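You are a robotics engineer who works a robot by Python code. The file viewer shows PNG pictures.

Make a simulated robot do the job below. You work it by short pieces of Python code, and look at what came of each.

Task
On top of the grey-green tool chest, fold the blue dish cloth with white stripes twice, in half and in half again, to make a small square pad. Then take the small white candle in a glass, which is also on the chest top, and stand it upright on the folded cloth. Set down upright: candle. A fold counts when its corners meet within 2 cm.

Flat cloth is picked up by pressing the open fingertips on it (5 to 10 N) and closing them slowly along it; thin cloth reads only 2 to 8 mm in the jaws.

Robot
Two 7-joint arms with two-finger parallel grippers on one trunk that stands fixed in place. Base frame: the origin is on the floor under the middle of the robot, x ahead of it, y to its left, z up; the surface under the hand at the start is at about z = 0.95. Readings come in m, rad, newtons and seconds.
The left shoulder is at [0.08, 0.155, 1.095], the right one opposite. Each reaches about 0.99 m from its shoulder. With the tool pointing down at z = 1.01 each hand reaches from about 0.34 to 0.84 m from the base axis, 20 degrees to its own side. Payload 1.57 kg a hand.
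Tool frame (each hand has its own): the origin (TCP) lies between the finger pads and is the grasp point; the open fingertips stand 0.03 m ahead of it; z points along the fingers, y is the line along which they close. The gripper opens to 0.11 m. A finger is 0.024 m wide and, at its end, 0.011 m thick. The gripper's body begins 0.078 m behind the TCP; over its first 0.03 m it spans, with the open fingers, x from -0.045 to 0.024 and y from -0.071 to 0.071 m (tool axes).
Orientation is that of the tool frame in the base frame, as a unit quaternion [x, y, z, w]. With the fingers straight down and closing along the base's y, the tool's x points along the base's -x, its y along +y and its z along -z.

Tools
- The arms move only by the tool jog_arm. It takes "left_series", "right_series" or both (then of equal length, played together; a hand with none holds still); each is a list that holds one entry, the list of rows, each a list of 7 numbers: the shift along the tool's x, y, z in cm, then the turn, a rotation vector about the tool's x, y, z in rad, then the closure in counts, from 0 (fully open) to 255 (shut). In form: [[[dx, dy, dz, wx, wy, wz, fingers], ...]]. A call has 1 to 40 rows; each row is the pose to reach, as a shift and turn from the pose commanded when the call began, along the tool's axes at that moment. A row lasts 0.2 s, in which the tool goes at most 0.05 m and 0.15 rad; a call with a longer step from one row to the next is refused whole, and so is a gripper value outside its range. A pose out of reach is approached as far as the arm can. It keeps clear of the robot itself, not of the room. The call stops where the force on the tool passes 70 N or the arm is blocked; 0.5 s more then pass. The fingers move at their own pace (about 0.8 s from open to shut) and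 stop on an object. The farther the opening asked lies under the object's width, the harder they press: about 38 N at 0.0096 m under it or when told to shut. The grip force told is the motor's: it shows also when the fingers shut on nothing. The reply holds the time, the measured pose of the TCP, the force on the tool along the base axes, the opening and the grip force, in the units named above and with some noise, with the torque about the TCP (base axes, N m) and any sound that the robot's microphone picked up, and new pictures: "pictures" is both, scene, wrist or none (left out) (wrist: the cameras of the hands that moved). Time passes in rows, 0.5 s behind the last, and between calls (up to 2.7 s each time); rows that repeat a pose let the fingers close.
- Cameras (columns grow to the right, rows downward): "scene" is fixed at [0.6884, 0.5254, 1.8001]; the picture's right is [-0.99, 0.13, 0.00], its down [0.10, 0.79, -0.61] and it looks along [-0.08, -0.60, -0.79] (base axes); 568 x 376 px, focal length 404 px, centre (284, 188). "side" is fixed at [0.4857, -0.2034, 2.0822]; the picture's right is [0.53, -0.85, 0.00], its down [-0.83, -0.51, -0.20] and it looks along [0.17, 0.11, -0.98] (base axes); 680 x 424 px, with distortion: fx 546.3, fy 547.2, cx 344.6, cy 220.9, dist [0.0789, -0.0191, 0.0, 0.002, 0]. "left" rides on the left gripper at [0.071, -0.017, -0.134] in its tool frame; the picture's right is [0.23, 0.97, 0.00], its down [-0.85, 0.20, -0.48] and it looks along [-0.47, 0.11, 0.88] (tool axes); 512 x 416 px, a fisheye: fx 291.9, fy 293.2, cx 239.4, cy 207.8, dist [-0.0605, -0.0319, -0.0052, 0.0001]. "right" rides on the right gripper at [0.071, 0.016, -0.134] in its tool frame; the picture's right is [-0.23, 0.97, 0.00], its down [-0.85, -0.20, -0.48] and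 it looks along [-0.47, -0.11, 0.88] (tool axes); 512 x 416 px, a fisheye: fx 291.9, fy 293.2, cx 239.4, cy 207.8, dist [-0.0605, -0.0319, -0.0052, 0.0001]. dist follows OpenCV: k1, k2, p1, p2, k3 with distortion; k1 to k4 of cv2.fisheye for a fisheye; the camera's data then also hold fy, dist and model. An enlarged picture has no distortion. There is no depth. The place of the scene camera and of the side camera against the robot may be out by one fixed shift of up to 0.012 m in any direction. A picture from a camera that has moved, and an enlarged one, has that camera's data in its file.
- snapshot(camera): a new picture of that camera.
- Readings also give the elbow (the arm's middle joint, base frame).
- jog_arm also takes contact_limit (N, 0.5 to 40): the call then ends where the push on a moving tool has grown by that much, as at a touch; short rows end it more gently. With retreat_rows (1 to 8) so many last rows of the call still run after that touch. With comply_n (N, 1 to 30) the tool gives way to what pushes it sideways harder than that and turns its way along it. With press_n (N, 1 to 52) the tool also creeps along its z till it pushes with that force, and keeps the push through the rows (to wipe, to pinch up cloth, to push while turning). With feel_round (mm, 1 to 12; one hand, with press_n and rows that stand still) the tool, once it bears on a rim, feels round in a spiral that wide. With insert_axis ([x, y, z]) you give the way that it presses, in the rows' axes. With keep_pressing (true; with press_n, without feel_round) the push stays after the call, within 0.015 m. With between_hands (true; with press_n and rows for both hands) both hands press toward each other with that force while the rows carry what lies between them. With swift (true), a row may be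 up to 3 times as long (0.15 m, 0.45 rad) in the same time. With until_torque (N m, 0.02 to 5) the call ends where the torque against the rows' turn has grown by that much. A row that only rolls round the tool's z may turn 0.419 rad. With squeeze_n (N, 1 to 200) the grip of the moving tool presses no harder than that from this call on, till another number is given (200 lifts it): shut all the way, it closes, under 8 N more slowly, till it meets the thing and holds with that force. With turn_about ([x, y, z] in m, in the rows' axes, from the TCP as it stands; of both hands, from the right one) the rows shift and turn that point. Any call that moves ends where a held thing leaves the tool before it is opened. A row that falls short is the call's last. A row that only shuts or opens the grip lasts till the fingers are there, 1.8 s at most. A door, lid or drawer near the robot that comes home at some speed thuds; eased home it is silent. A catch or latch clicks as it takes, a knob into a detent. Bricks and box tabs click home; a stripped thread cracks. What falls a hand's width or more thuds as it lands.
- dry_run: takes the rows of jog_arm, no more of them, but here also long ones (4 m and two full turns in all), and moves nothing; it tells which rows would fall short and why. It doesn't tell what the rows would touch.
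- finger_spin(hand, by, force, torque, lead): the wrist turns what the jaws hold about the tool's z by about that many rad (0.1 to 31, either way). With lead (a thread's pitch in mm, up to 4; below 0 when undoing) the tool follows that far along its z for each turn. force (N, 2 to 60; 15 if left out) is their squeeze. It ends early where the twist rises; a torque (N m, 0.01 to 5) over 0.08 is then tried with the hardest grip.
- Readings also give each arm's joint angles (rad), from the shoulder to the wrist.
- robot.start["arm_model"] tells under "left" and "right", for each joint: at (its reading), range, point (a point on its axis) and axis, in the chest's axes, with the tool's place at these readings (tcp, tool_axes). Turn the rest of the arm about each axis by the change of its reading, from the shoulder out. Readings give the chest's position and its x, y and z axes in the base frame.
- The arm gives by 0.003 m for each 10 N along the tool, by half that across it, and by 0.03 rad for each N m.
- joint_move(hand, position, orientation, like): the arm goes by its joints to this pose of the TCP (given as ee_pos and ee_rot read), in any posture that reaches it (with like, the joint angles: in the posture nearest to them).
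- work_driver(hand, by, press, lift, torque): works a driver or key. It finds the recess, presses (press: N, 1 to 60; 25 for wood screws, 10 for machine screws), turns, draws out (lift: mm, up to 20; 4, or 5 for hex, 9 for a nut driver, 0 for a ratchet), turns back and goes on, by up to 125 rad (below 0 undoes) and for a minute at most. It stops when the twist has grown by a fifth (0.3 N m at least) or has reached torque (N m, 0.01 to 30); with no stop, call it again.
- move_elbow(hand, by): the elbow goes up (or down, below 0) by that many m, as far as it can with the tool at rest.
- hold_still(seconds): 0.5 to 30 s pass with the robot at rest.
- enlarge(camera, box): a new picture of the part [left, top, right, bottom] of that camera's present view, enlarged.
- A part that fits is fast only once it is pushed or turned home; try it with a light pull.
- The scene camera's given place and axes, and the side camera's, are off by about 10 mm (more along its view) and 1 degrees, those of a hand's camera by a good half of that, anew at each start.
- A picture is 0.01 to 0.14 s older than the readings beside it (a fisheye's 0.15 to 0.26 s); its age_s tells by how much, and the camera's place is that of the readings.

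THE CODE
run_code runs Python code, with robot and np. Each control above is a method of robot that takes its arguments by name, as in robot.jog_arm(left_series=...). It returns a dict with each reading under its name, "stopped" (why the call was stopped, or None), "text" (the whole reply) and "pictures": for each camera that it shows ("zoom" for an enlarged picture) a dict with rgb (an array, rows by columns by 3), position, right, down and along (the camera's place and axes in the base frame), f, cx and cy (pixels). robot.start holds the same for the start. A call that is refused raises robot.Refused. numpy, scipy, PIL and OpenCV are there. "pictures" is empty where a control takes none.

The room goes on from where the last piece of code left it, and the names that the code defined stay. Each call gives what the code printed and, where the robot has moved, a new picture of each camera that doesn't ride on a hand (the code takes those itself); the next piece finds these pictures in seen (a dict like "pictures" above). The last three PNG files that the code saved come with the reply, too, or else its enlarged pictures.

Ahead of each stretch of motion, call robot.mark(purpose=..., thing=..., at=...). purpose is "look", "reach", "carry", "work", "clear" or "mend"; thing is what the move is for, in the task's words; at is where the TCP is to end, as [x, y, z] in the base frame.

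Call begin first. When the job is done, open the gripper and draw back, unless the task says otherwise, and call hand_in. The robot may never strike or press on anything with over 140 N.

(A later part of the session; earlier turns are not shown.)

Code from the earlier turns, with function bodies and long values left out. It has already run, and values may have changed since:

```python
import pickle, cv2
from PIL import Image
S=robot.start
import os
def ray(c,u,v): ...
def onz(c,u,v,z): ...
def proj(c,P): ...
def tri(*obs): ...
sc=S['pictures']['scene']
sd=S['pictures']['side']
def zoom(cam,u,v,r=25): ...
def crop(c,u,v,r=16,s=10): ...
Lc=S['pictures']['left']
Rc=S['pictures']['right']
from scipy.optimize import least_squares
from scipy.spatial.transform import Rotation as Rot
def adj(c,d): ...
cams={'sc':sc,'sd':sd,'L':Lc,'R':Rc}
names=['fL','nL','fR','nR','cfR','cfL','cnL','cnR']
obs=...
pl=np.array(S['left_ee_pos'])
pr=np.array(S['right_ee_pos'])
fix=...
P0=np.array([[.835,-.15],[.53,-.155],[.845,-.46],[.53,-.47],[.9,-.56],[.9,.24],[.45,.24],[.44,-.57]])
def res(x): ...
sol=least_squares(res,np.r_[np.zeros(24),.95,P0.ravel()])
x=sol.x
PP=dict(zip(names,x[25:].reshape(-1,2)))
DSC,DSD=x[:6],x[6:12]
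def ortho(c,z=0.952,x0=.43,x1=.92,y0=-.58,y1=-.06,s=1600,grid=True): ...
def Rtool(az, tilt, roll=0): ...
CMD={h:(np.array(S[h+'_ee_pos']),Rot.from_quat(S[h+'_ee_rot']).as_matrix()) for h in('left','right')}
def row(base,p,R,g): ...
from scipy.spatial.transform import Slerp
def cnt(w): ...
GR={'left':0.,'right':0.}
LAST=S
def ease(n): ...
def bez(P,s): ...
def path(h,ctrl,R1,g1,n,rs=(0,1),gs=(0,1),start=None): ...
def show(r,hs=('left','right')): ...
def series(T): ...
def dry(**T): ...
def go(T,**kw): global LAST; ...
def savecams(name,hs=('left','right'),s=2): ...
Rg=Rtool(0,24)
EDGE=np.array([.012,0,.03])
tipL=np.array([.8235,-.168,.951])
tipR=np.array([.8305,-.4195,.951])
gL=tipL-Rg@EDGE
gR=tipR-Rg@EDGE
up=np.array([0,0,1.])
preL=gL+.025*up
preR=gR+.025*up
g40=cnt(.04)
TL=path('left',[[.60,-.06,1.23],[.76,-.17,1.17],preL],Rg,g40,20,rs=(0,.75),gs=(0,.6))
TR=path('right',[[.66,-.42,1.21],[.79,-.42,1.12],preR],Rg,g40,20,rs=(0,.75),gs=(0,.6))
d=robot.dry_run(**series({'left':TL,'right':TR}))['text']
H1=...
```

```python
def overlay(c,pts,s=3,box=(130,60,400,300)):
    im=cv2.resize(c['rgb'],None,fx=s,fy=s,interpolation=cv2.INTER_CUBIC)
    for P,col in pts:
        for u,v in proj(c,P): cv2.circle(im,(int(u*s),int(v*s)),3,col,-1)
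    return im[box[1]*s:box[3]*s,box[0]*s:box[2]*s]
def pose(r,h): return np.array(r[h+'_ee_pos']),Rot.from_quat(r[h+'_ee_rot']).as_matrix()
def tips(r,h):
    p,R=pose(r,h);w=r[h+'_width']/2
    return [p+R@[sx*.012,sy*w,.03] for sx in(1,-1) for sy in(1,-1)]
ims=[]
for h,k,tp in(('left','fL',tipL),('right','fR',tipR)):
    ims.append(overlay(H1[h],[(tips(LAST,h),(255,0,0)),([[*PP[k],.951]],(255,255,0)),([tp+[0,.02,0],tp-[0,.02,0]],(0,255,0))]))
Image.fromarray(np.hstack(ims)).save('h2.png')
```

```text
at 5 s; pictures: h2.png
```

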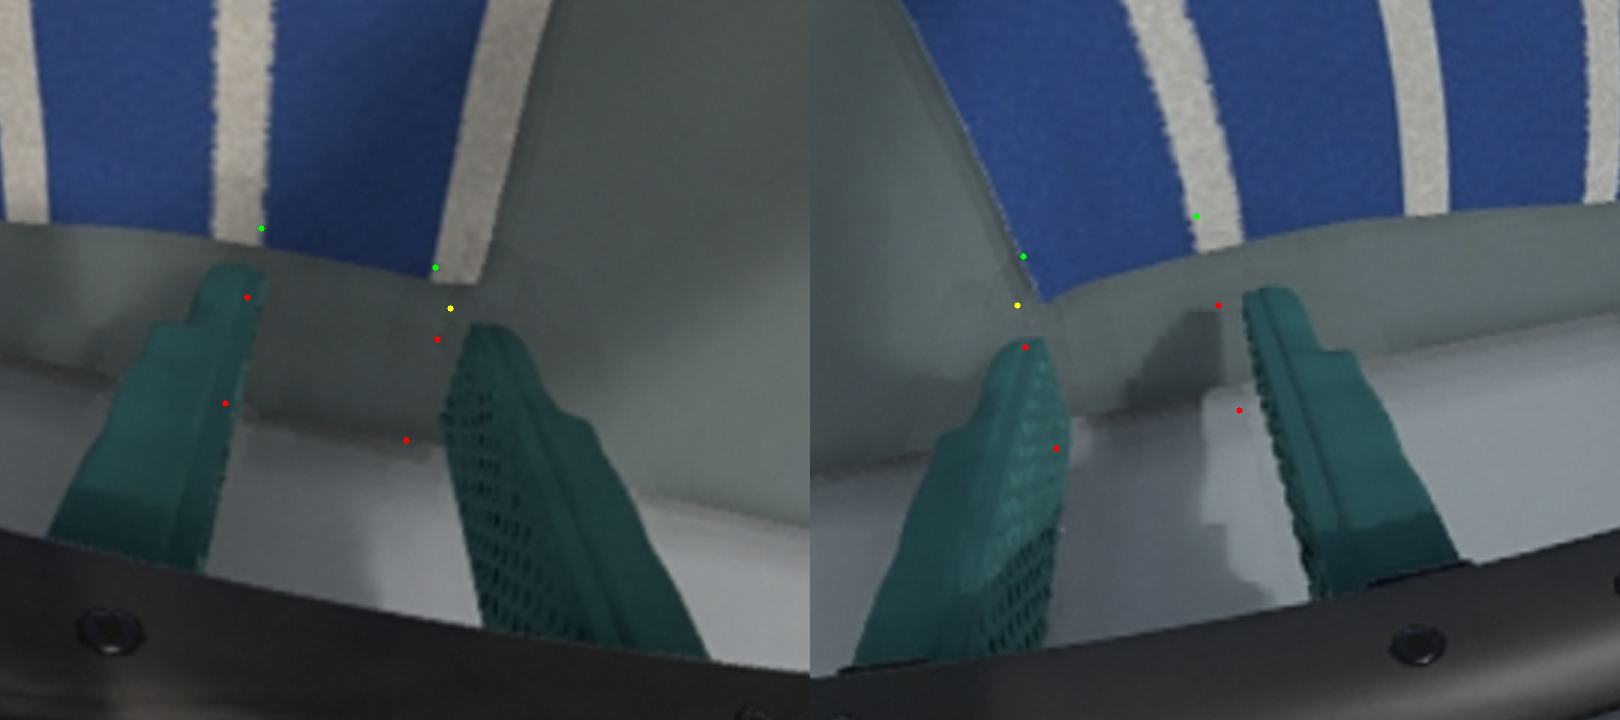

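```python
def adjh(c,d):
    # offset given in the camera's own axes
    A=np.array([c['right'],c['down'],c['along']]).T
    return adj(c,np.r_[A@d[:3],A@d[3:]])
R1=LAST
def tp(r,h,sx,sy):
    p,R=pose(r,h);return p+R@[sx*.012,sy*r[h+'_width']/2,.03]
cams2={'sc':(sc,0),'sd':(sd,1),'L':(Lc,2),'R':(Rc,3),'L1':(H1['left'],2),'R1':(H1['right'],3)}
c3=lambda u,v:(130+u/3,60+v/3)
obs2=obs+[('L1','fL',*c3(478,285)),('R1','fR',*c3(235,303))]
fix2=fix+[('L1',tp(R1,'left',1,-1),*c3(268,272)),('L1',tp(R1,'left',1,1),*c3(471,322)),('L1',tp(R1,'left',-1,1),*c3(441,412)),
('R1',tp(R1,'right',1,-1),*c3(232,337)),('R1',tp(R1,'right',1,1),*c3(433,293)),('R1',tp(R1,'right',-1,-1),*c3(259,432)),
('L',tp(S,'left',1,-1),159.5,139.5),('L',tp(S,'left',-1,-1),156,171.5),('L',tp(S,'left',1,1),339.5,182.5),('L',tp(S,'left',-1,1),327.5,212.5),
('R',tp(S,'right',1,-1),157,185),('R',tp(S,'right',-1,-1),167,214),('R',tp(S,'right',1,1),329,148.5),('R',tp(S,'right',-1,1),331,178.5)]
def res2(x):
    C={k:(adj if i<2 else adjh)(c,x[6*i:6*i+6]) for k,(c,i) in cams2.items()}
    z=x[24];P=x[25:].reshape(-1,2);r=[]
    for c,n,u,v in obs2:
        i=names.index(n);r+=list((proj(C[c],[*P[i],z+(0.002 if i<4 else -0.001)])[0]-[u,v])/((0.5 if i<4 else 1.0) if len(c)<2 or c[1]!='1' else 1.5))
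    for c,p,u,v in fix2:r+=list((proj(C[c],p)[0]-[u,v])/(1.0 if c[0]=='s' else 2.0))
    for i in range(4):
        r+=list(x[6*i:6*i+3]/(.01 if i<2 else .005))+list(x[6*i+3:6*i+6]/(.012 if i<2 else .008))
    r.append((z-.95)/.005)
    return np.array(r)
sol=least_squares(res2,x);x2=sol.x
print(sol.cost,x2[:24].reshape(4,6),x2[24]);PP=dict(zip(names,x2[25:].reshape(-1,2)));print(PP);print(sol.fun.round(1))
DSC,DSD=x2[:6],x2[6:12];DH={'left':x2[12:18],'right':x2[18:24]}
def cal(n,c): return adj(c,DSC) if n=='scene' else adj(c,DSD) if n=='side' else adjh(c,DH[n])
for h,pts in(('left',[(478,285),(490,245),(263,246),(215,241)]),('right',[(235,303),(213,255),(388,253),(433,244)])):
    print(h,[onz(cal(h,H1[h]),*c3(*p),x2[24]+.002) for p in pts])
```

```text
26.242224228984224 [[-0.0015 -0.0066 -0.0166  0.0072 -0.0058  0.0021]
 [-0.0073 -0.0014 -0.0029  0.0097  0.0007  0.0008]
 [-0.0051  0.0046  0.0073  0.002   0.0023 -0.0038]
 [-0.0037  0.0016 -0.0016  0.      0.0036 -0.0014]] 0.9492586617765302
{'fL': array([ 0.8344, -0.1402]), 'nL': array([ 0.5294, -0.1442]), 'fR': array([ 0.8457, -0.4433]), 'nR': array([ 0.5393, -0.4472]), 'cfR': array([ 0.8957, -0.5493]), 'cfL': array([0.8961, 0.251 ]), 'cnL': array([0.4465, 0.2512]), 'cnR': array([ 0.4459, -0.5473])}
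[ 0.5 -0.7 -0.5  0.5 -0.7  1.1  0.  -0.5 -0.3 -0.2  0.   0.1 -0.4 -0.1
 -0.1 -0.1  0.7 -0.4 -0.  -0.2  0.2 -0.   0.   0.1  0.   0.2  0.4 -0.6
  0.3  0.2 -0.4 -0.1  0.2 -0.1 -0.1 -0.4  0.3 -0.1  0.6 -0.1 -0.   0.6
 -1.  -0.3 -0.1 -0.1  0.  -0.1  0.2  0.2  0.6  0.1  0.4 -0.4 -0.5  0.
  0.3  0.3 -0.1  0.8  0.2 -0.5 -0.8 -1.2 -1.4  1.4 -0.2  0.6 -1.7  1.1
  0.3  1.6  1.3 -0.4  0.5  2.3  0.1 -1.5 -0.4 -0.   0.4 -1.7  1.3 -0.2
  0.1 -1.7  0.9  0.8 -0.1 -0.7 -1.7  0.6 -0.5  0.2 -0.7 -0.1 -0.3  0.8
  0.1  0.1 -1.   0.9  1.5  0.3  0.3 -0.5 -0.7  0.3 -0.3  0.   0.5 -0.2
 -0.1]
left [array([ 0.8336, -0.1404,  0.9513]), array([ 0.8216, -0.1417,  0.9513]), array([ 0.8368, -0.1899,  0.9513]), array([ 0.8382, -0.2007,  0.9513])]
right [array([ 0.8464, -0.4423,  0.9513]), array([ 0.8304, -0.443 ,  0.9513]), array([ 0.8415, -0.404 ,  0.9513]), array([ 0.8416, -0.3933,  0.9513])]
at 5 s; pictures: none, as the robot has not moved
```

```python
tipL=np.array([.8245,-.1675,.951]);tipR=np.array([.8305,-.417,.951])
gL=tipL-Rg@EDGE;gR=tipR-Rg@EDGE
zt=Rg[:,2]
robot.mark(purpose='reach',thing='far corners of the blue dish cloth',at=gR.tolist())
r=go({'left':path('left',[gL-.005*zt],Rg,g40,4),'right':path('right',[gR-.003*zt],Rg,g40,4)})
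def still(h,n,g=None): return [(CMD[h][0],CMD[h][1],GR[h] if g is None else g)]*n
r=go({'left':still('left',6),'right':still('right',6)},press_n=7)
print(r['text'])
H2=savecams('h.png')
```

```text
t 6.4 stopped None
left p [ 0.8198 -0.1677  0.9882] cmd [ 0.8212 -0.1675  0.9879] rot err [ 0.0055 -0.0002  0.0032] F [-0.1, -0.1, 0.1] T [0.01, 0.0, 0.02] w 0.0396 gf 0.1 q [-0.471, 1.155, 0.049, 0.689, -0.44, 1.025, 0.63] elbow [0.4146, 0.0027, 1.2446]
right p [ 0.8281 -0.417   0.9876] cmd [ 0.828 -0.417  0.986] rot err [ 0.     -0.0022 -0.    ] F [0.2, -0.7, -0.5] T [-0.03, 0.01, -0.01] w 0.04 gf 0.0 q [0.374, 0.939, 0.049, 0.866, -0.044, 0.885, -0.368] elbow [0.3962, -0.3056, 1.2736]
t 7.8 stopped None
left p [ 0.8238 -0.168   0.9815] cmd [ 0.8212 -0.1675  0.9879] rot err [ 0.0015 -0.0022  0.0024] F [-1.5, 0.4, 7.6] T [0.01, 0.06, -0.01] w 0.0396 gf 0.1 q [-0.468, 1.182, 0.051, 0.653, -0.438, 1.03, 0.621] elbow [0.4146, 0.0036, 1.2323]
right p [ 0.8323 -0.4172  0.9831] cmd [ 0.828 -0.417  0.986] rot err [-0.002  -0.0041 -0.0004] F [-2.3, -1.1, 6.7] T [0.03, 0.02, 0.01] w 0.04 gf 0.0 q [0.372, 0.96, 0.047, 0.838, -0.045, 0.89, -0.368] elbow [0.4005, -0.3052, 1.2656]
time: 7.8
left_ee_pos: [0.8238, -0.168, 0.9815]
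left_ee_rot: [-0.001, 0.978, 0.001, 0.209]
left_contact_force: [-1.5, 0.4, 7.6]
left_mean force: [-0.57, 0.19, 3.65]
left_ft_torque: [0.01, 0.06, -0.01]
left_width: 0.0396
left_finger_force: 0.1
left_joint angles: [-0.468, 1.182, 0.051, 0.653, -0.438, 1.03, 0.621]
left_elbow: [0.4146, 0.0036, 1.2323]
right_ee_pos: [0.8323, -0.4172, 0.9831]
right_ee_rot: [0.0, 0.978, -0.001, 0.21]
right_contact_force: [-2.3, -1.1, 6.7]
right_mean force: [-0.87, -0.19, 3.83]
right_ft_torque: [0.03, 0.02, 0.01]
right_width: 0.04
right_finger_force: 0.0
right_joint angles: [0.372, 0.96, 0.047, 0.838, -0.045, 0.89, -0.368]
right_elbow: [0.4005, -0.3052, 1.2656]
left joints allow a turn about the tool's z of: [3.665, -2.618]
right joints allow a turn about the tool's z of: [3.665, -2.967]
chest position: [0.0852, -0.0015, 1.0955]
chest axes: [[1.0, 0.0, -0.0034], [0.0, 1.0, 0.0012], [0.0034, -0.0012, 1.0]]
at 8 s; pictures: scene, side
```

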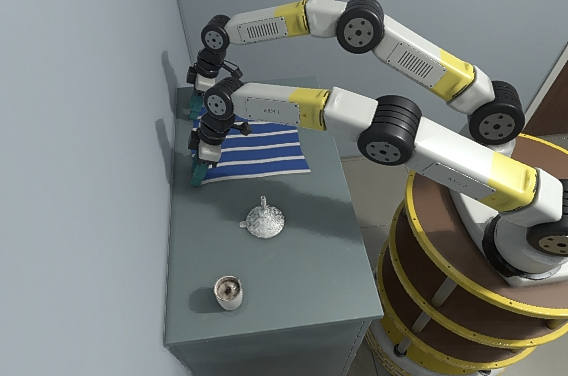

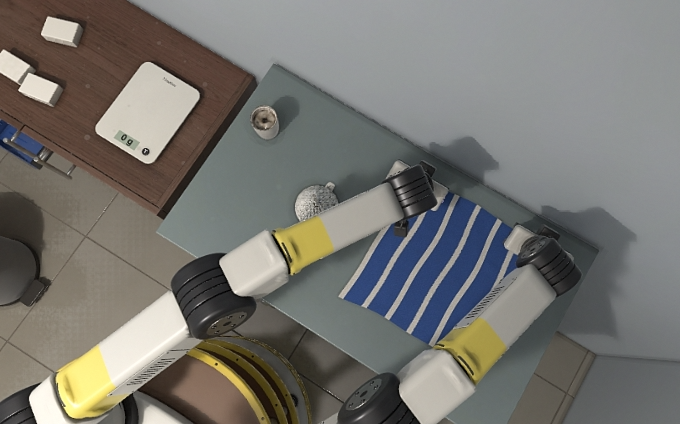

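```python
import glob
print(os.getcwd(),sorted(glob.glob('*.png'))[-12:])
NP=[0]
def hands(hs=('left','right'),s=3,box=(110,20,400,300)):
    out={h:robot.snapshot(camera=h)['pictures'][h] for h in hs}
    NP[0]+=1
    Image.fromarray(np.hstack([cv2.resize(out[h]['rgb'][box[1]:box[3],box[0]:box[2]],None,fx=s,fy=s,interpolation=cv2.INTER_CUBIC) for h in hs])).save(f'hands{NP[0]}.png')
    return out
H2=hands()
```

```text
/workdir/runs/start0 ['h.png', 'h2.png', 'left0.png', 'o.png', 'right0.png', 't1.png', 't2.png']
at 8 s; pictures: hands1.png
```

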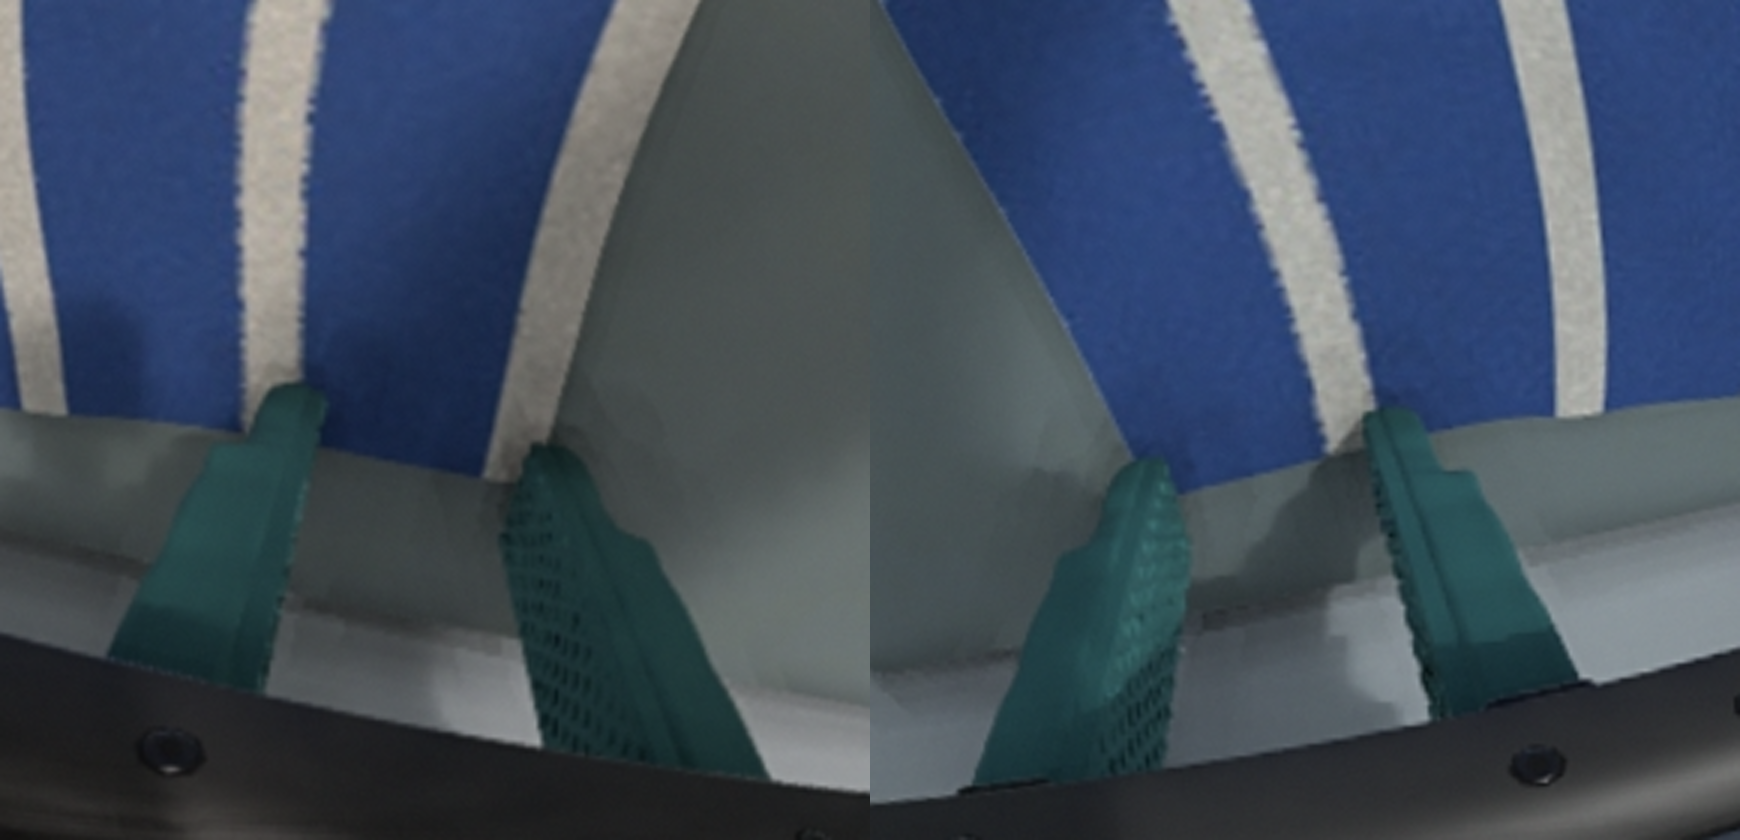

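```python
def sync(h,r,give=0.):
    p,R=pose(r,h);CMD[h]=(p+give*CMD[h][1][:,2],CMD[h][1])
for h in('left','right'): sync(h,LAST,.002)
def pinch(h,w0,shift,n=10,hold=3):
    p,R=CMD[h];W=[]
    for i in range(1,n+1): W.append((p+np.array(shift)*i/n,R,cnt(w0*(1-i/n))))
    return W+[W[-1]]*hold
robot.mark(purpose='work',thing='pinch the far corners of the blue dish cloth',at=(CMD['right'][0]+[0,.017,0]).tolist())
r=go({'left':pinch('left',.04,[0,-.017,0]),'right':pinch('right',.04,[0,.017,0])},press_n=7)
H3=hands()
```

```text
t 10.5 stopped None
left p [ 0.825  -0.1843  0.9834] cmd [ 0.8246 -0.185   0.9797] rot err [ 0.0039 -0.0104  0.0008] F [0.2, 1.3, 7.5] T [0.06, -0.06, -0.03] w 0.0039 gf 4.2 q [-0.49, 1.223, 0.047, 0.572, -0.44, 1.065, 0.625] elbow [0.4168, -0.008, 1.2201]
right p [ 0.832  -0.4003  0.9823] cmd [ 0.8331 -0.4002  0.9813] rot err [-0.0055 -0.0022 -0.0032] F [-0.5, -1.2, 8.5] T [0.0, 0.0, 0.0] w 0.0074 gf 18.0 q [0.347, 0.941, 0.04, 0.881, -0.051, 0.866, -0.342] elbow [0.398, -0.2979, 1.2741]
at 11 s; pictures: scene, side, hands2.png
```

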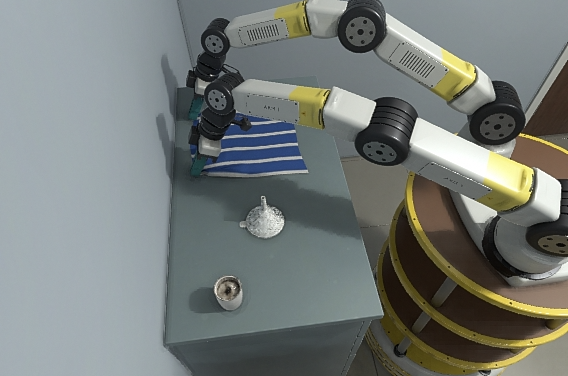

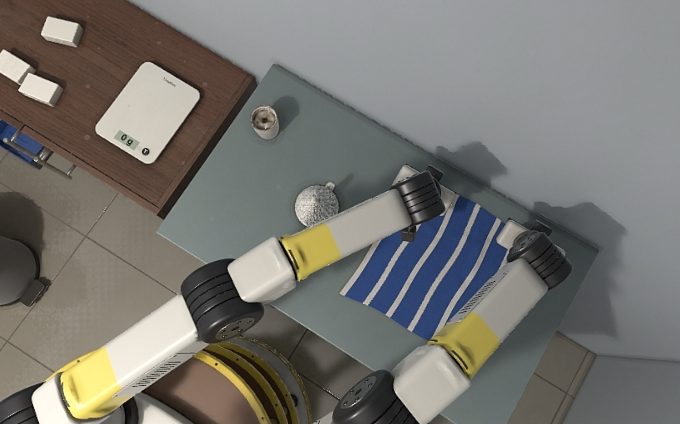

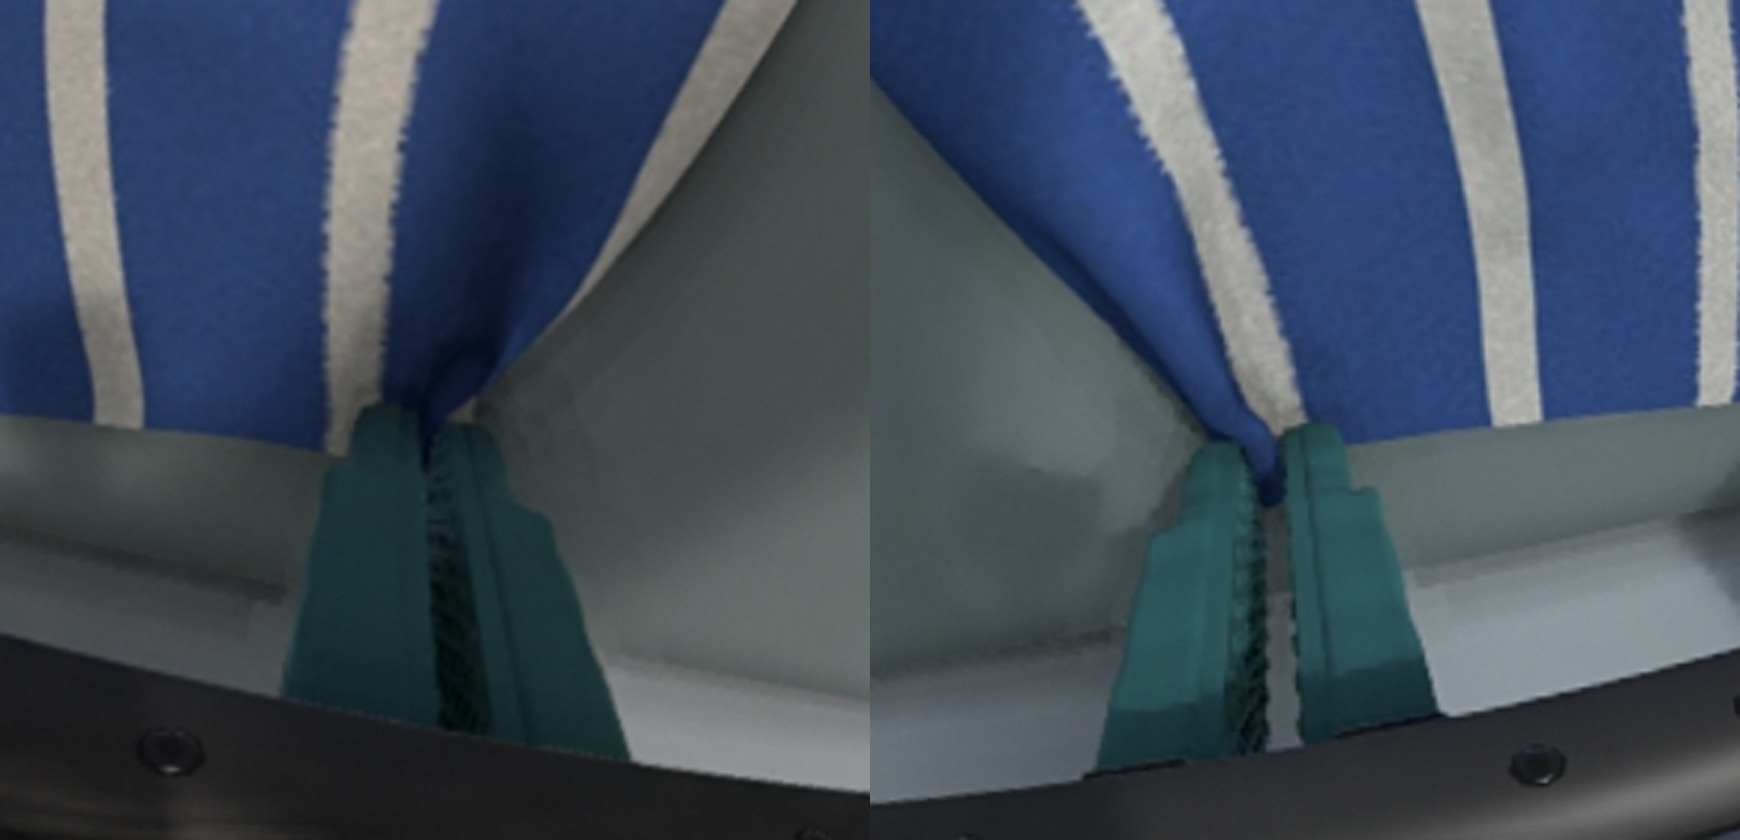

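```python
def tops(z=.9513,x0=.46,x1=.88,y0=-.52,y1=-.06,s=1800,boxes=None):
    out={}
    for n in('scene','side'):
        c0=cal(n,S['pictures'][n])
        uv=proj(c0,[[a,b,z] for a in(x0,x1) for b in(y0,y1)])
        Hh,Ww=c0['rgb'].shape[:2]
        box=[int(max(0,uv[:,0].min())),int(max(0,uv[:,1].min())),int(min(Ww,uv[:,0].max())),int(min(Hh,uv[:,1].max()))]
        out[n]=cal(n,robot.enlarge(camera=n,box=box)['pictures']['zoom'])
    NP[0]+=1
    Image.fromarray(np.hstack([ortho(out[n],z,x0,x1,y0,y1,s) for n in out])).save(f'top{NP[0]}.png')
    return out
O=tops()
r=robot.snapshot(camera='left');print({k:v for k,v in r.items() if k!='pictures'})
```

```text
{'stopped': None, 'text': 'taken', 'taken': ''}
at 11 s; pictures: top3.png
```

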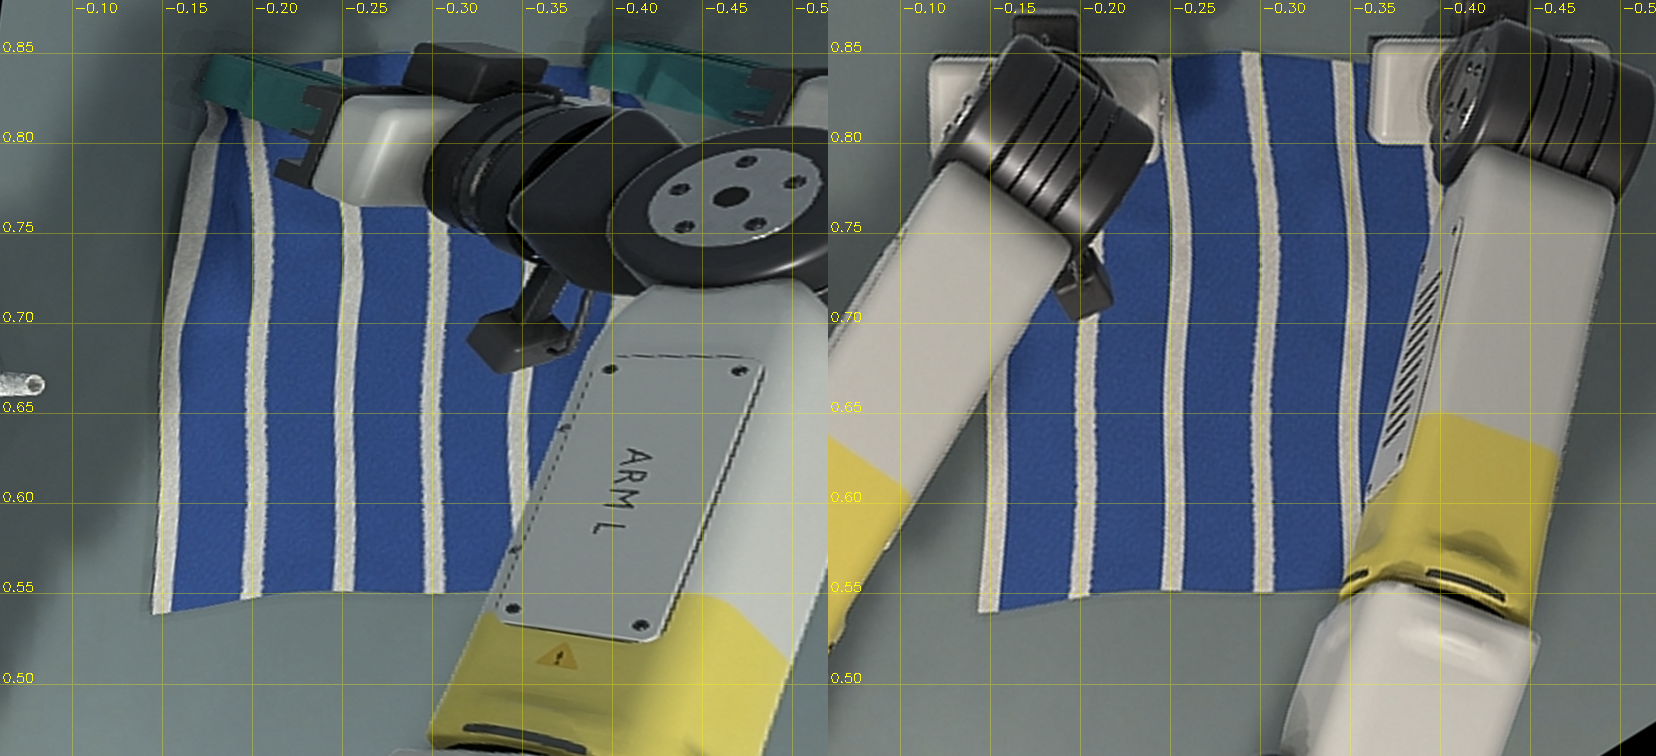

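```python
for h in('left','right'): sync(h,LAST,.002)
def arc(h,x0,x1,y0,y1,z0,z1,H,t0,t1,a0,a1,n,az=0):
    W=[]
    for e in ease(n):
        a=np.radians(a0+(a1-a0)*e);f=a/np.pi;c=(1-np.cos(a))/2
        R=Rtool(az,t0+(t1-t0)*f)
        tip=np.array([x0+(x1-x0)*c,y0+(y1-y0)*c,z0+(z1-z0)*c+H*np.sin(a)])
        W.append((tip-R@EDGE,R,255.))
    return W
tl=CMD['left'][0]+CMD['left'][1]@EDGE;tr=CMD['right'][0]+CMD['right'][1]@EDGE
print(tl,tr)
AL=(tl[0],.55,tl[1],-.186,tl[2],.975,.112,24,50);AR=(tr[0],.555,tr[1],-.404,tr[2],.975,.112,24,50)
dry(left=arc('left',*AL,0,180,30),right=arc('right',*AR,0,180,30))
TL=arc('left',*AL,0,115,18);TR=arc('right',*AR,0,115,18)
robot.mark(purpose='work',thing='fold the blue dish cloth in half',at=TR[-1][0].tolist())
r=go({'left':TL,'right':TR})
H4=hands(s=2,box=(40,0,480,330));O=tops()
```

```text
[ 0.8271 -0.1843  0.9493] [ 0.8341 -0.4003  0.9482]
every row is in reach
t 15.2 stopped None
left p [ 0.6181 -0.1858  1.0977] cmd [ 0.6196 -0.1855  1.0997] rot err [ 0.0051  0.0002 -0.0024] F [-0.2, -0.2, -0.2] T [0.04, 0.0, 0.0] w 0.0025 gf 38.6 q [-0.995, 0.539, -0.305, 1.733, -0.817, 0.59, 1.326] elbow [0.2146, 0.0188, 1.4408]
right p [ 0.6233 -0.4031  1.0978] cmd [ 0.6251 -0.4029  1.0994] rot err [ 0.0005 -0.0024  0.0044] F [-0.3, -0.2, 0.4] T [0.01, 0.02, 0.01] w 0.0073 gf 17.9 q [0.843, 0.229, 0.387, 1.911, 0.377, 0.34, -0.873] elbow [0.1729, -0.2974, 1.4503]
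at 15 s; pictures: scene, side, hands4.png, top5.png
```

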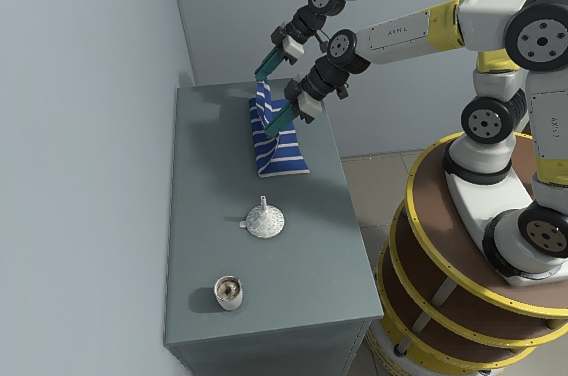

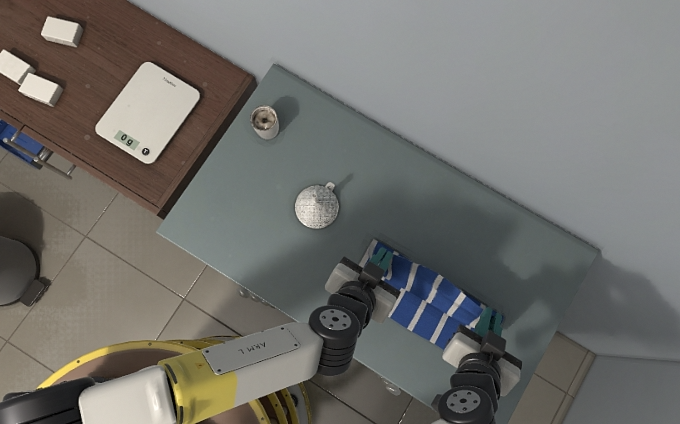

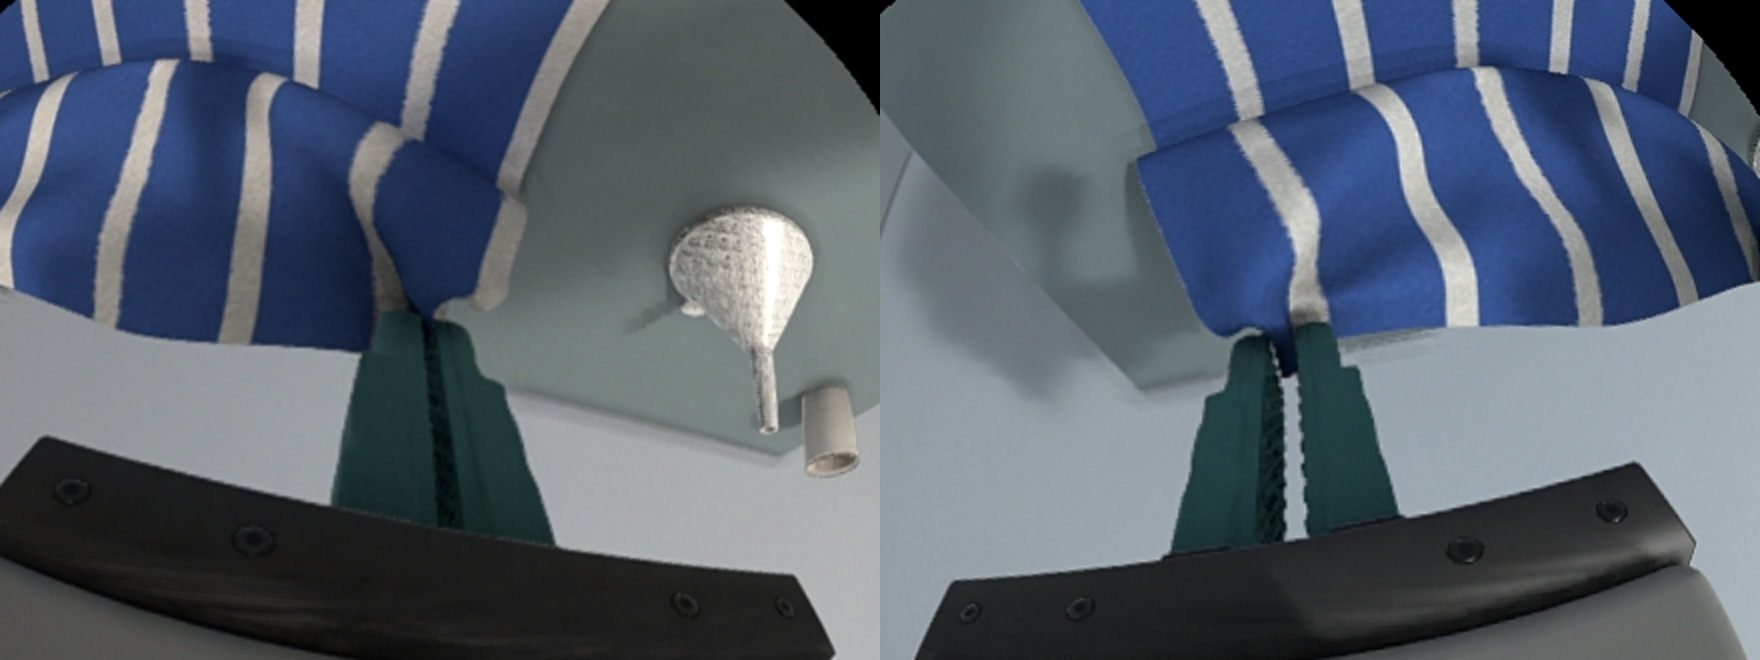

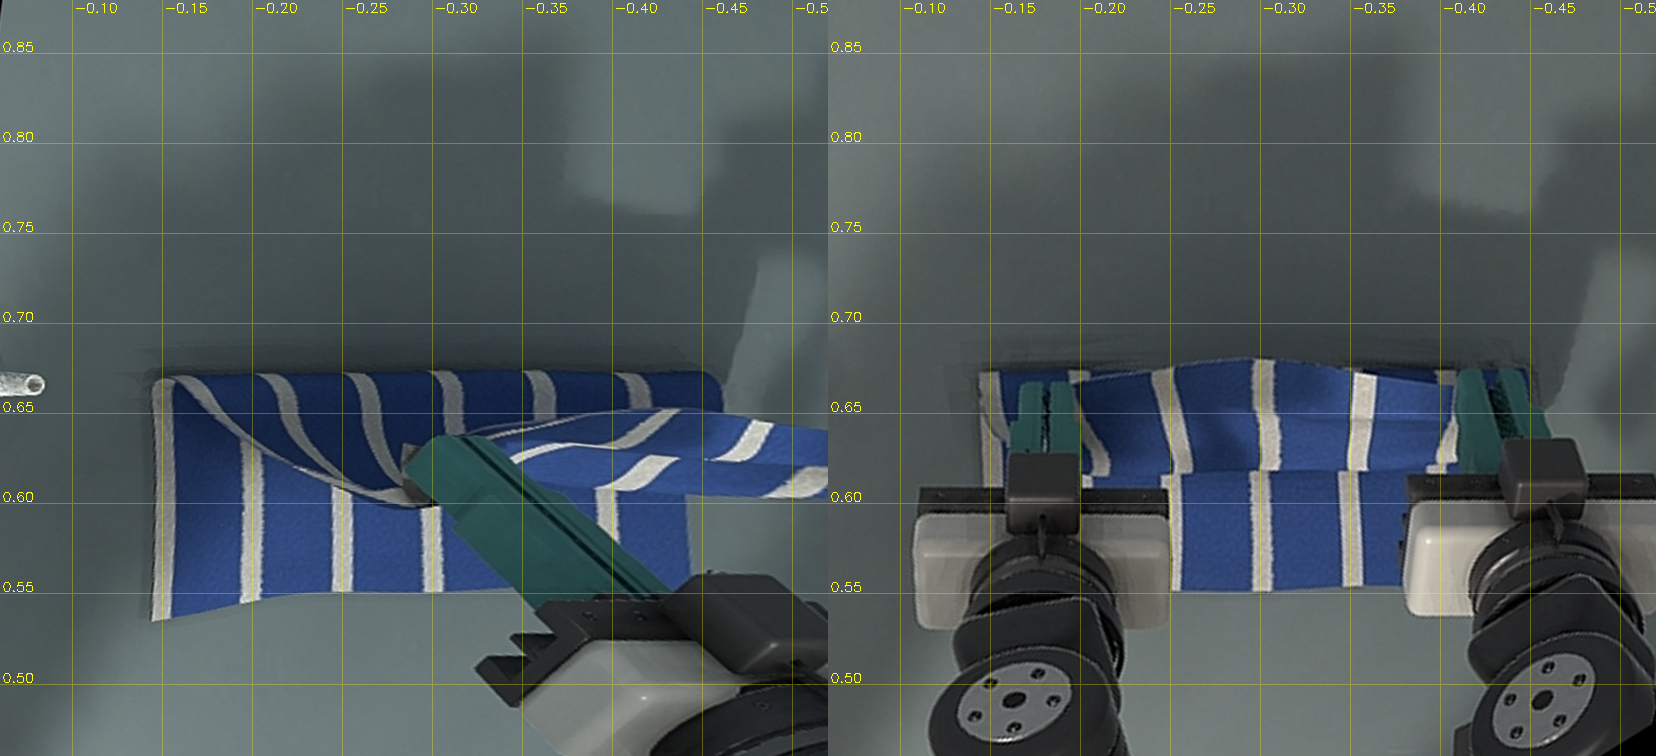

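```python
zs=cal('scene',robot.enlarge(camera='scene',box=[215,65,345,185])['pictures']['zoom'])
Image.fromarray(cv2.resize(zs['rgb'],None,fx=2,fy=2,interpolation=cv2.INTER_CUBIC)).save('zs.png')
for t in (60,70,80,88):
    R=Rtool(0,t)
    T={}
    for h,y in(('left',-.186),('right',-.404)):
        T[h]=path(h,[np.array([.56,y,.985])-R@EDGE],R,255,14)
    print(t,T['left'][-1][0]);dry(**T)
for h in H4: Image.fromarray(cv2.resize(H4[h]['rgb'],None,fx=2,fy=2)).save(f'{h}4.png')
```

```text
60 [ 0.54   -0.186   1.0104]
every row is in reach
70 [ 0.5359 -0.186   1.0065]
every row is in reach
80 [ 0.5325 -0.186   1.002 ]
every row is in reach
88 [ 0.5304 -0.186   0.998 ]
every row is in reach
at 15 s; pictures: scene, side, zs.png, left4.png, right4.png
```

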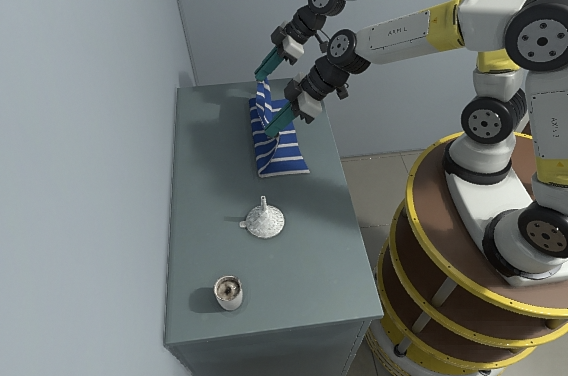

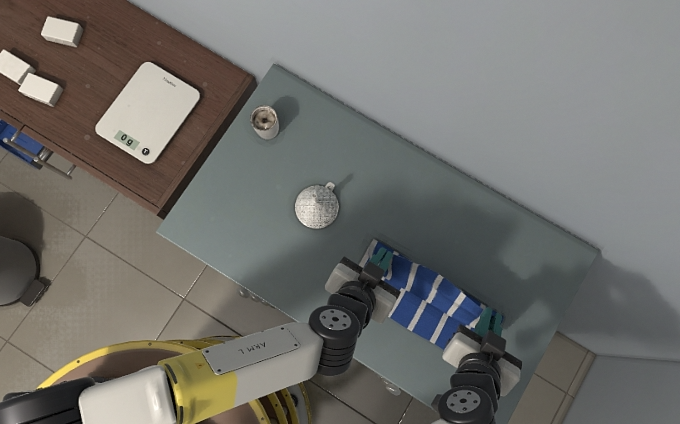

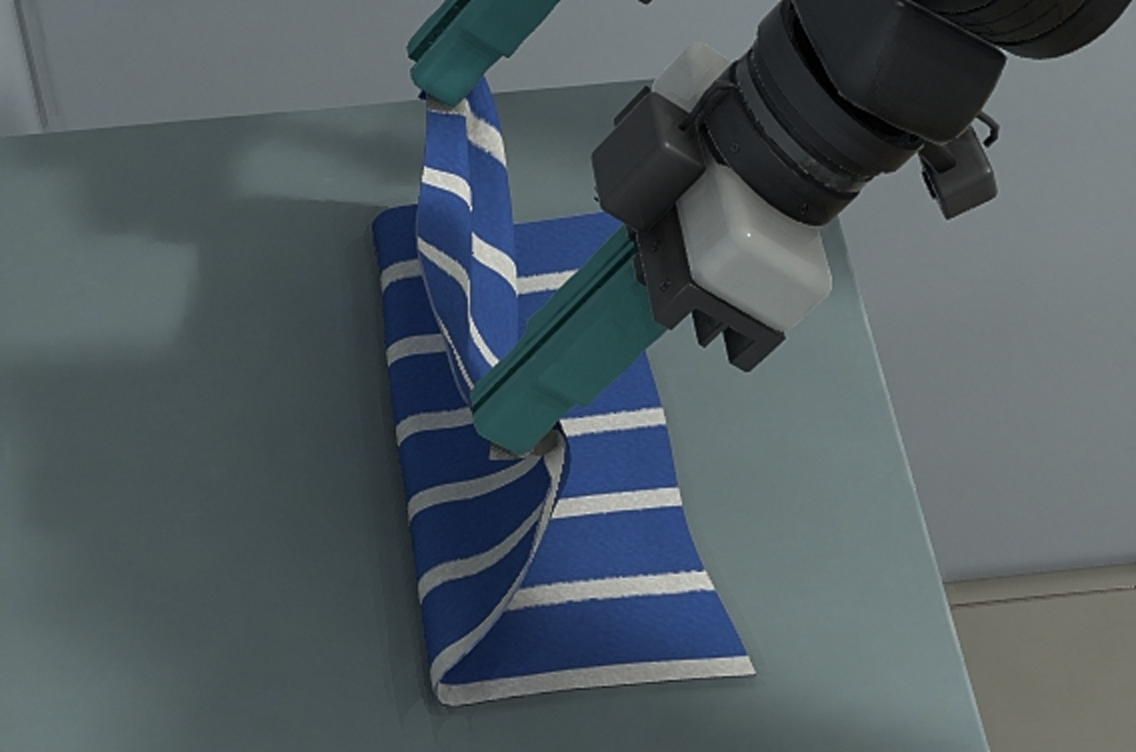

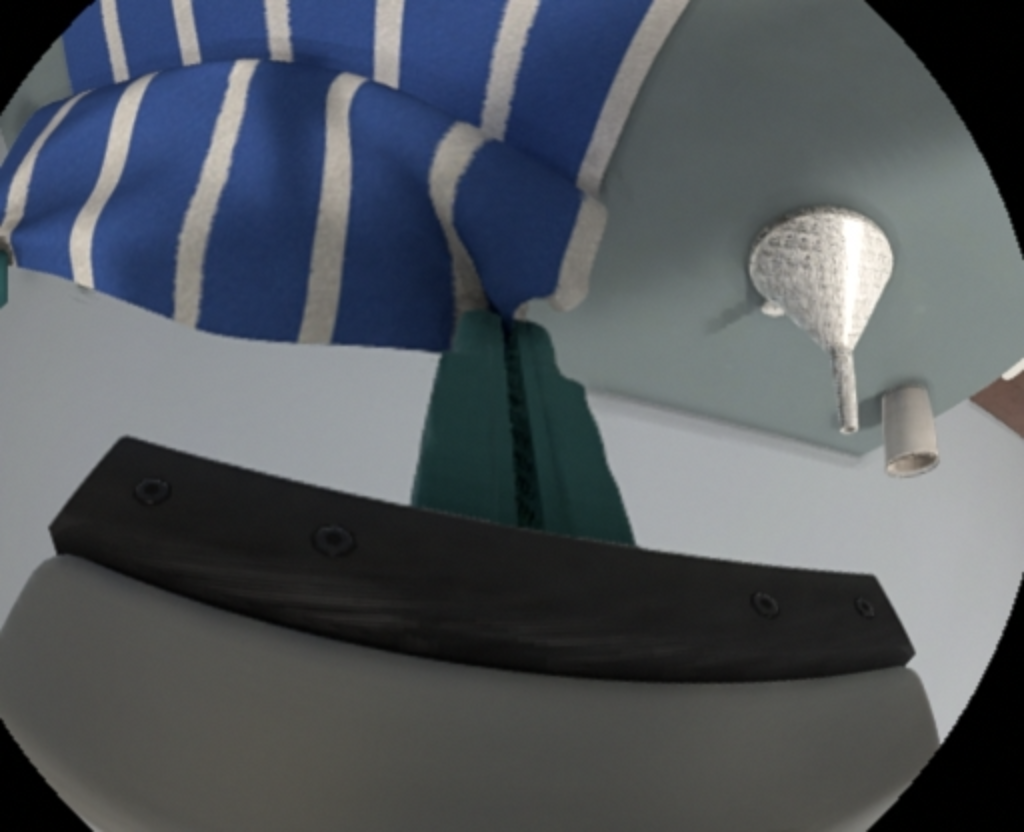

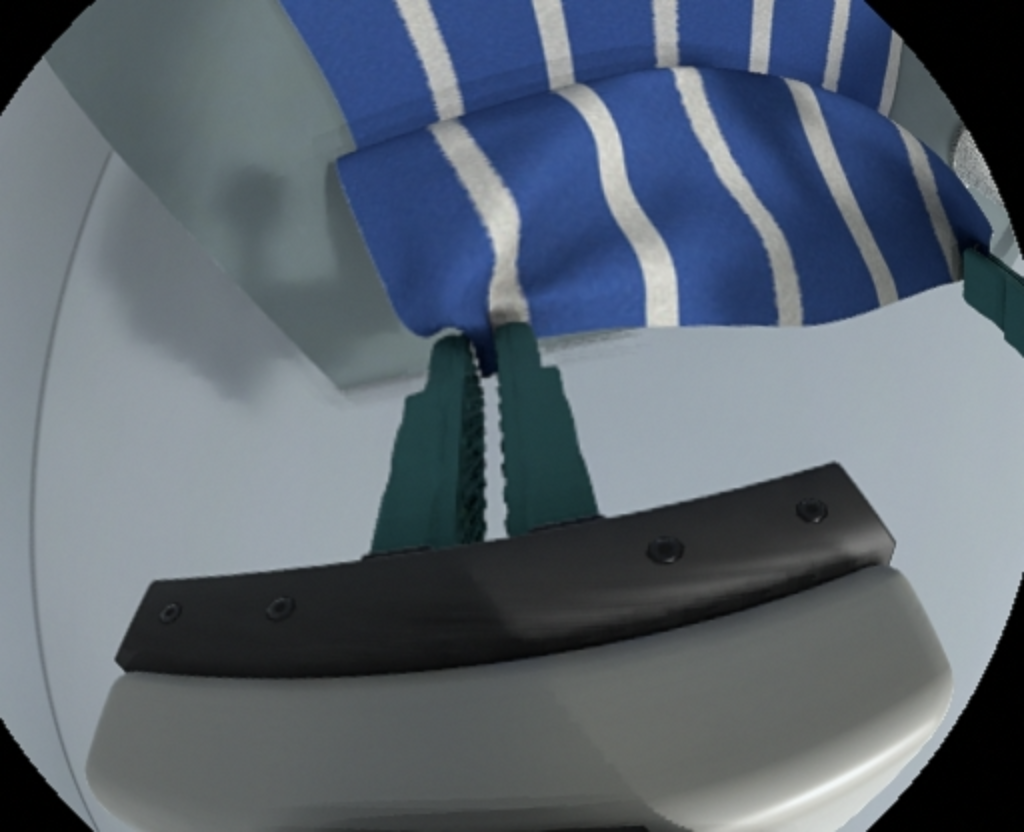

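```python
def ony(c,u,v,y):
    d=ray(c,u,v);p=np.array(c['position']);return p+d*(y-p[1])/d[1]
pts=[(756,674),(600,686),(500,697),(452,705),(437,698),(431,680),(440,665),(470,640),(500,603),(525,555),(543,510),(547,475),(540,455),(520,458),(490,459)]
prof=np.array([ony(zs,u/2,v/2,y) for (u,v),y in zip(pts,[-.145,-.147,-.148,-.148,-.148,-.148,-.148,-.149,-.15,-.152,-.155,-.158,-.162,-.172,-.178])])
print(prof, np.linalg.norm(np.diff(prof,axis=0),axis=1).cumsum())
print(CMD['left'][0]+CMD['left'][1]@EDGE)
from scipy.optimize import minimize
def elast(th0,tip,ang,Lb,N=48,Ltot=.288,x0=.545,kc=1.0,free=False):
    h=Ltot/N
    def f(th):
        c,s=np.cos(th),np.sin(th)
        X=x0+np.cumsum(c)*h;Z=np.cumsum(s)*h
        B=Lb**3;d=np.diff(np.r_[0,th]);E=B/h*.5*(d**2).sum();g=B/h*(d-np.r_[d[1:],0])
        gX=np.zeros(N);gZ=np.full(N,h);E+=h*Z.sum()
        lo=np.where(np.arange(N)>N*.62,.003,0.);pen=np.minimum(Z-lo,0);E+=.5*60*(pen**2).sum();gZ+=60*pen
        if not free:
            e=th[-1]-ang;E+=.5*kc*B/h*e*e;g[-1]+=kc*B/h*e
            ex,ez=X[-1]-tip[0],Z[-1]-tip[1];E+=.5*300*(ex*ex+ez*ez);gX[-1]+=300*ex;gZ[-1]+=300*ez
        GX=np.cumsum(gX[::-1])[::-1];GZ=np.cumsum(gZ[::-1])[::-1]
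        return E*1e4,(g+h*(-s*GX+c*GZ))*1e4
    th=minimize(f,th0,jac=True,method='L-BFGS-B',options=dict(maxiter=3000,maxfun=6000)).x
    return th,np.r_[x0,x0+np.cumsum(np.cos(th))*h],np.r_[0,np.cumsum(np.sin(th))*h]
im=np.full((900,1500,3),255,np.uint8)
def draw(im,X,Z,col,ox=0,oy=430,s=2500):
    cv2.polylines(im,[np.stack([ox+(np.array(X)-.48)*s,oy-np.array(Z)*s],1).astype(np.int32)],False,col,2,cv2.LINE_AA)
draw(im,prof[:,0],prof[:,2]-.951,(0,0,0))
TH={}
for Lb,col in((.010,(255,0,0)),(.015,(0,160,0)),(.02,(0,0,255)),(.028,(200,0,200))):
    th=np.r_[np.zeros(22),np.full(20,2.1),np.full(6,.5)]
    th,X,Z=elast(th,(.630,.117),np.radians(17),Lb);TH[Lb]=th;draw(im,X,Z,col);print(Lb,X.max(),X[25:].min())
Image.fromarray(im[:460,:800]).save('el.png')
```

```text
[[ 0.5349 -0.145   0.951 ]
 [ 0.6012 -0.147   0.9514]
 [ 0.6435 -0.148   0.9498]
 [ 0.6639 -0.148   0.9478]
 [ 0.67   -0.148   0.9535]
 [ 0.6718 -0.148   0.9658]
 [ 0.6676 -0.148   0.9749]
 [ 0.6545 -0.149   0.9877]
 [ 0.6413 -0.15    1.0076]
 [ 0.6303 -0.152   1.0327]
 [ 0.6223 -0.155   1.0544]
 [ 0.6201 -0.158   1.0706]
 [ 0.6222 -0.162   1.0778]
 [ 0.6291 -0.172   1.0669]
 [ 0.6404 -0.178   1.0617]] [0.0664 0.1087 0.1292 0.1376 0.15   0.16   0.1784 0.2023 0.2297 0.2531
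 0.2697 0.2782 0.2946 0.3084]
[ 0.63   -0.1855  1.0691]
0.01 0.6730604373024633 0.6283747502027395
0.015 0.6878153305055938 0.6271844894929796
0.02 0.6909259052100933 0.6252285397770624
0.028 0.6904237630259282 0.6220390977403657
at 15 s; pictures: el.png
```

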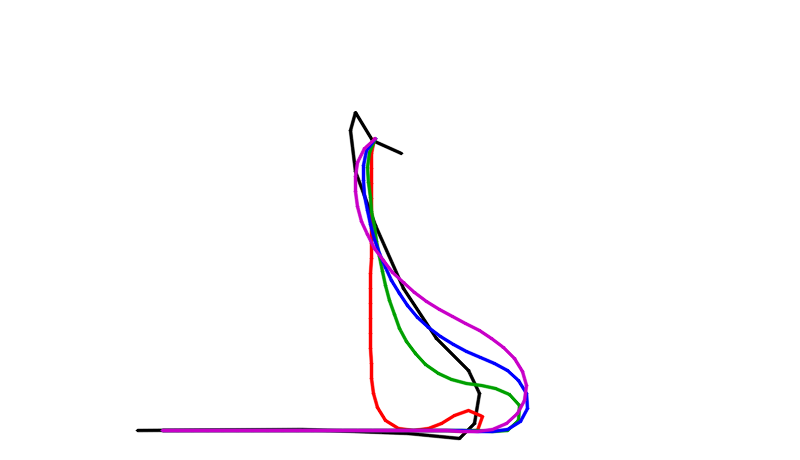

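```python
def simpath(P,Lb=.02,rig=.022):
    th=TH[.02].copy();out=[]
    for a,b in zip(P,P[1:]):
        for s in np.linspace(0,1,5)[(0 if not out else 1):]:
            xx,zz,t=np.array(a)*(1-s)+np.array(b)*s;ang=np.radians(t-24)
            th,X,Z=elast(th,(xx-rig*np.cos(ang),zz-.951-rig*np.sin(ang)),ang,Lb,Ltot=.292-rig,x0=.547)
            if s==1 or not out: out.append((np.r_[X,xx],np.r_[Z,zz-.951]))
    return out,th
im=np.full((900,1600,3),255,np.uint8)
cols=[(0,0,0),(255,0,0),(0,160,0),(0,0,255),(200,0,200)]
for k,P in enumerate([[(.63,1.069,41),(.59,1.045,62),(.56,1.01,75),(.55,.985,80)],
                      [(.63,1.069,41),(.615,1.04,65),(.59,1.01,78),(.555,.99,80)],
                      [(.63,1.069,41),(.63,1.045,70),(.605,1.015,82),(.555,.995,85)],
                      [(.63,1.069,41),(.60,1.04,50),(.575,1.01,55),(.555,.985,55)]]):
    out,th=simpath(P)
    for (X,Z),c in zip(out,cols): draw(im,X,Z,c,ox=800*(k%2),oy=430+450*(k//2))
    print(k,[(round(X.max(),3),round(Z[32:].min(),3)) for X,Z in out])
Image.fromarray(im).save('el2.png')
```

```text
0 [(np.float64(0.674), np.float64(0.033)), (np.float64(0.653), np.float64(0.003)), (np.float64(0.66), np.float64(0.003)), (np.float64(0.667), np.float64(0.003))]
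1 [(np.float64(0.674), np.float64(0.033)), (np.float64(0.668), np.float64(0.003)), (np.float64(0.676), np.float64(0.003)), (np.float64(0.667), np.float64(0.003))]
2 [(np.float64(0.674), np.float64(0.033)), (np.float64(0.684), np.float64(0.013)), (np.float64(0.683), np.float64(0.003)), (np.float64(0.667), np.float64(0.003))]
3 [(np.float64(0.674), np.float64(0.033)), (np.float64(0.656), np.float64(0.003)), (np.float64(0.66), np.float64(0.003)), (np.float64(0.661), np.float64(0.003))]
at 15 s; pictures: el2.png
```

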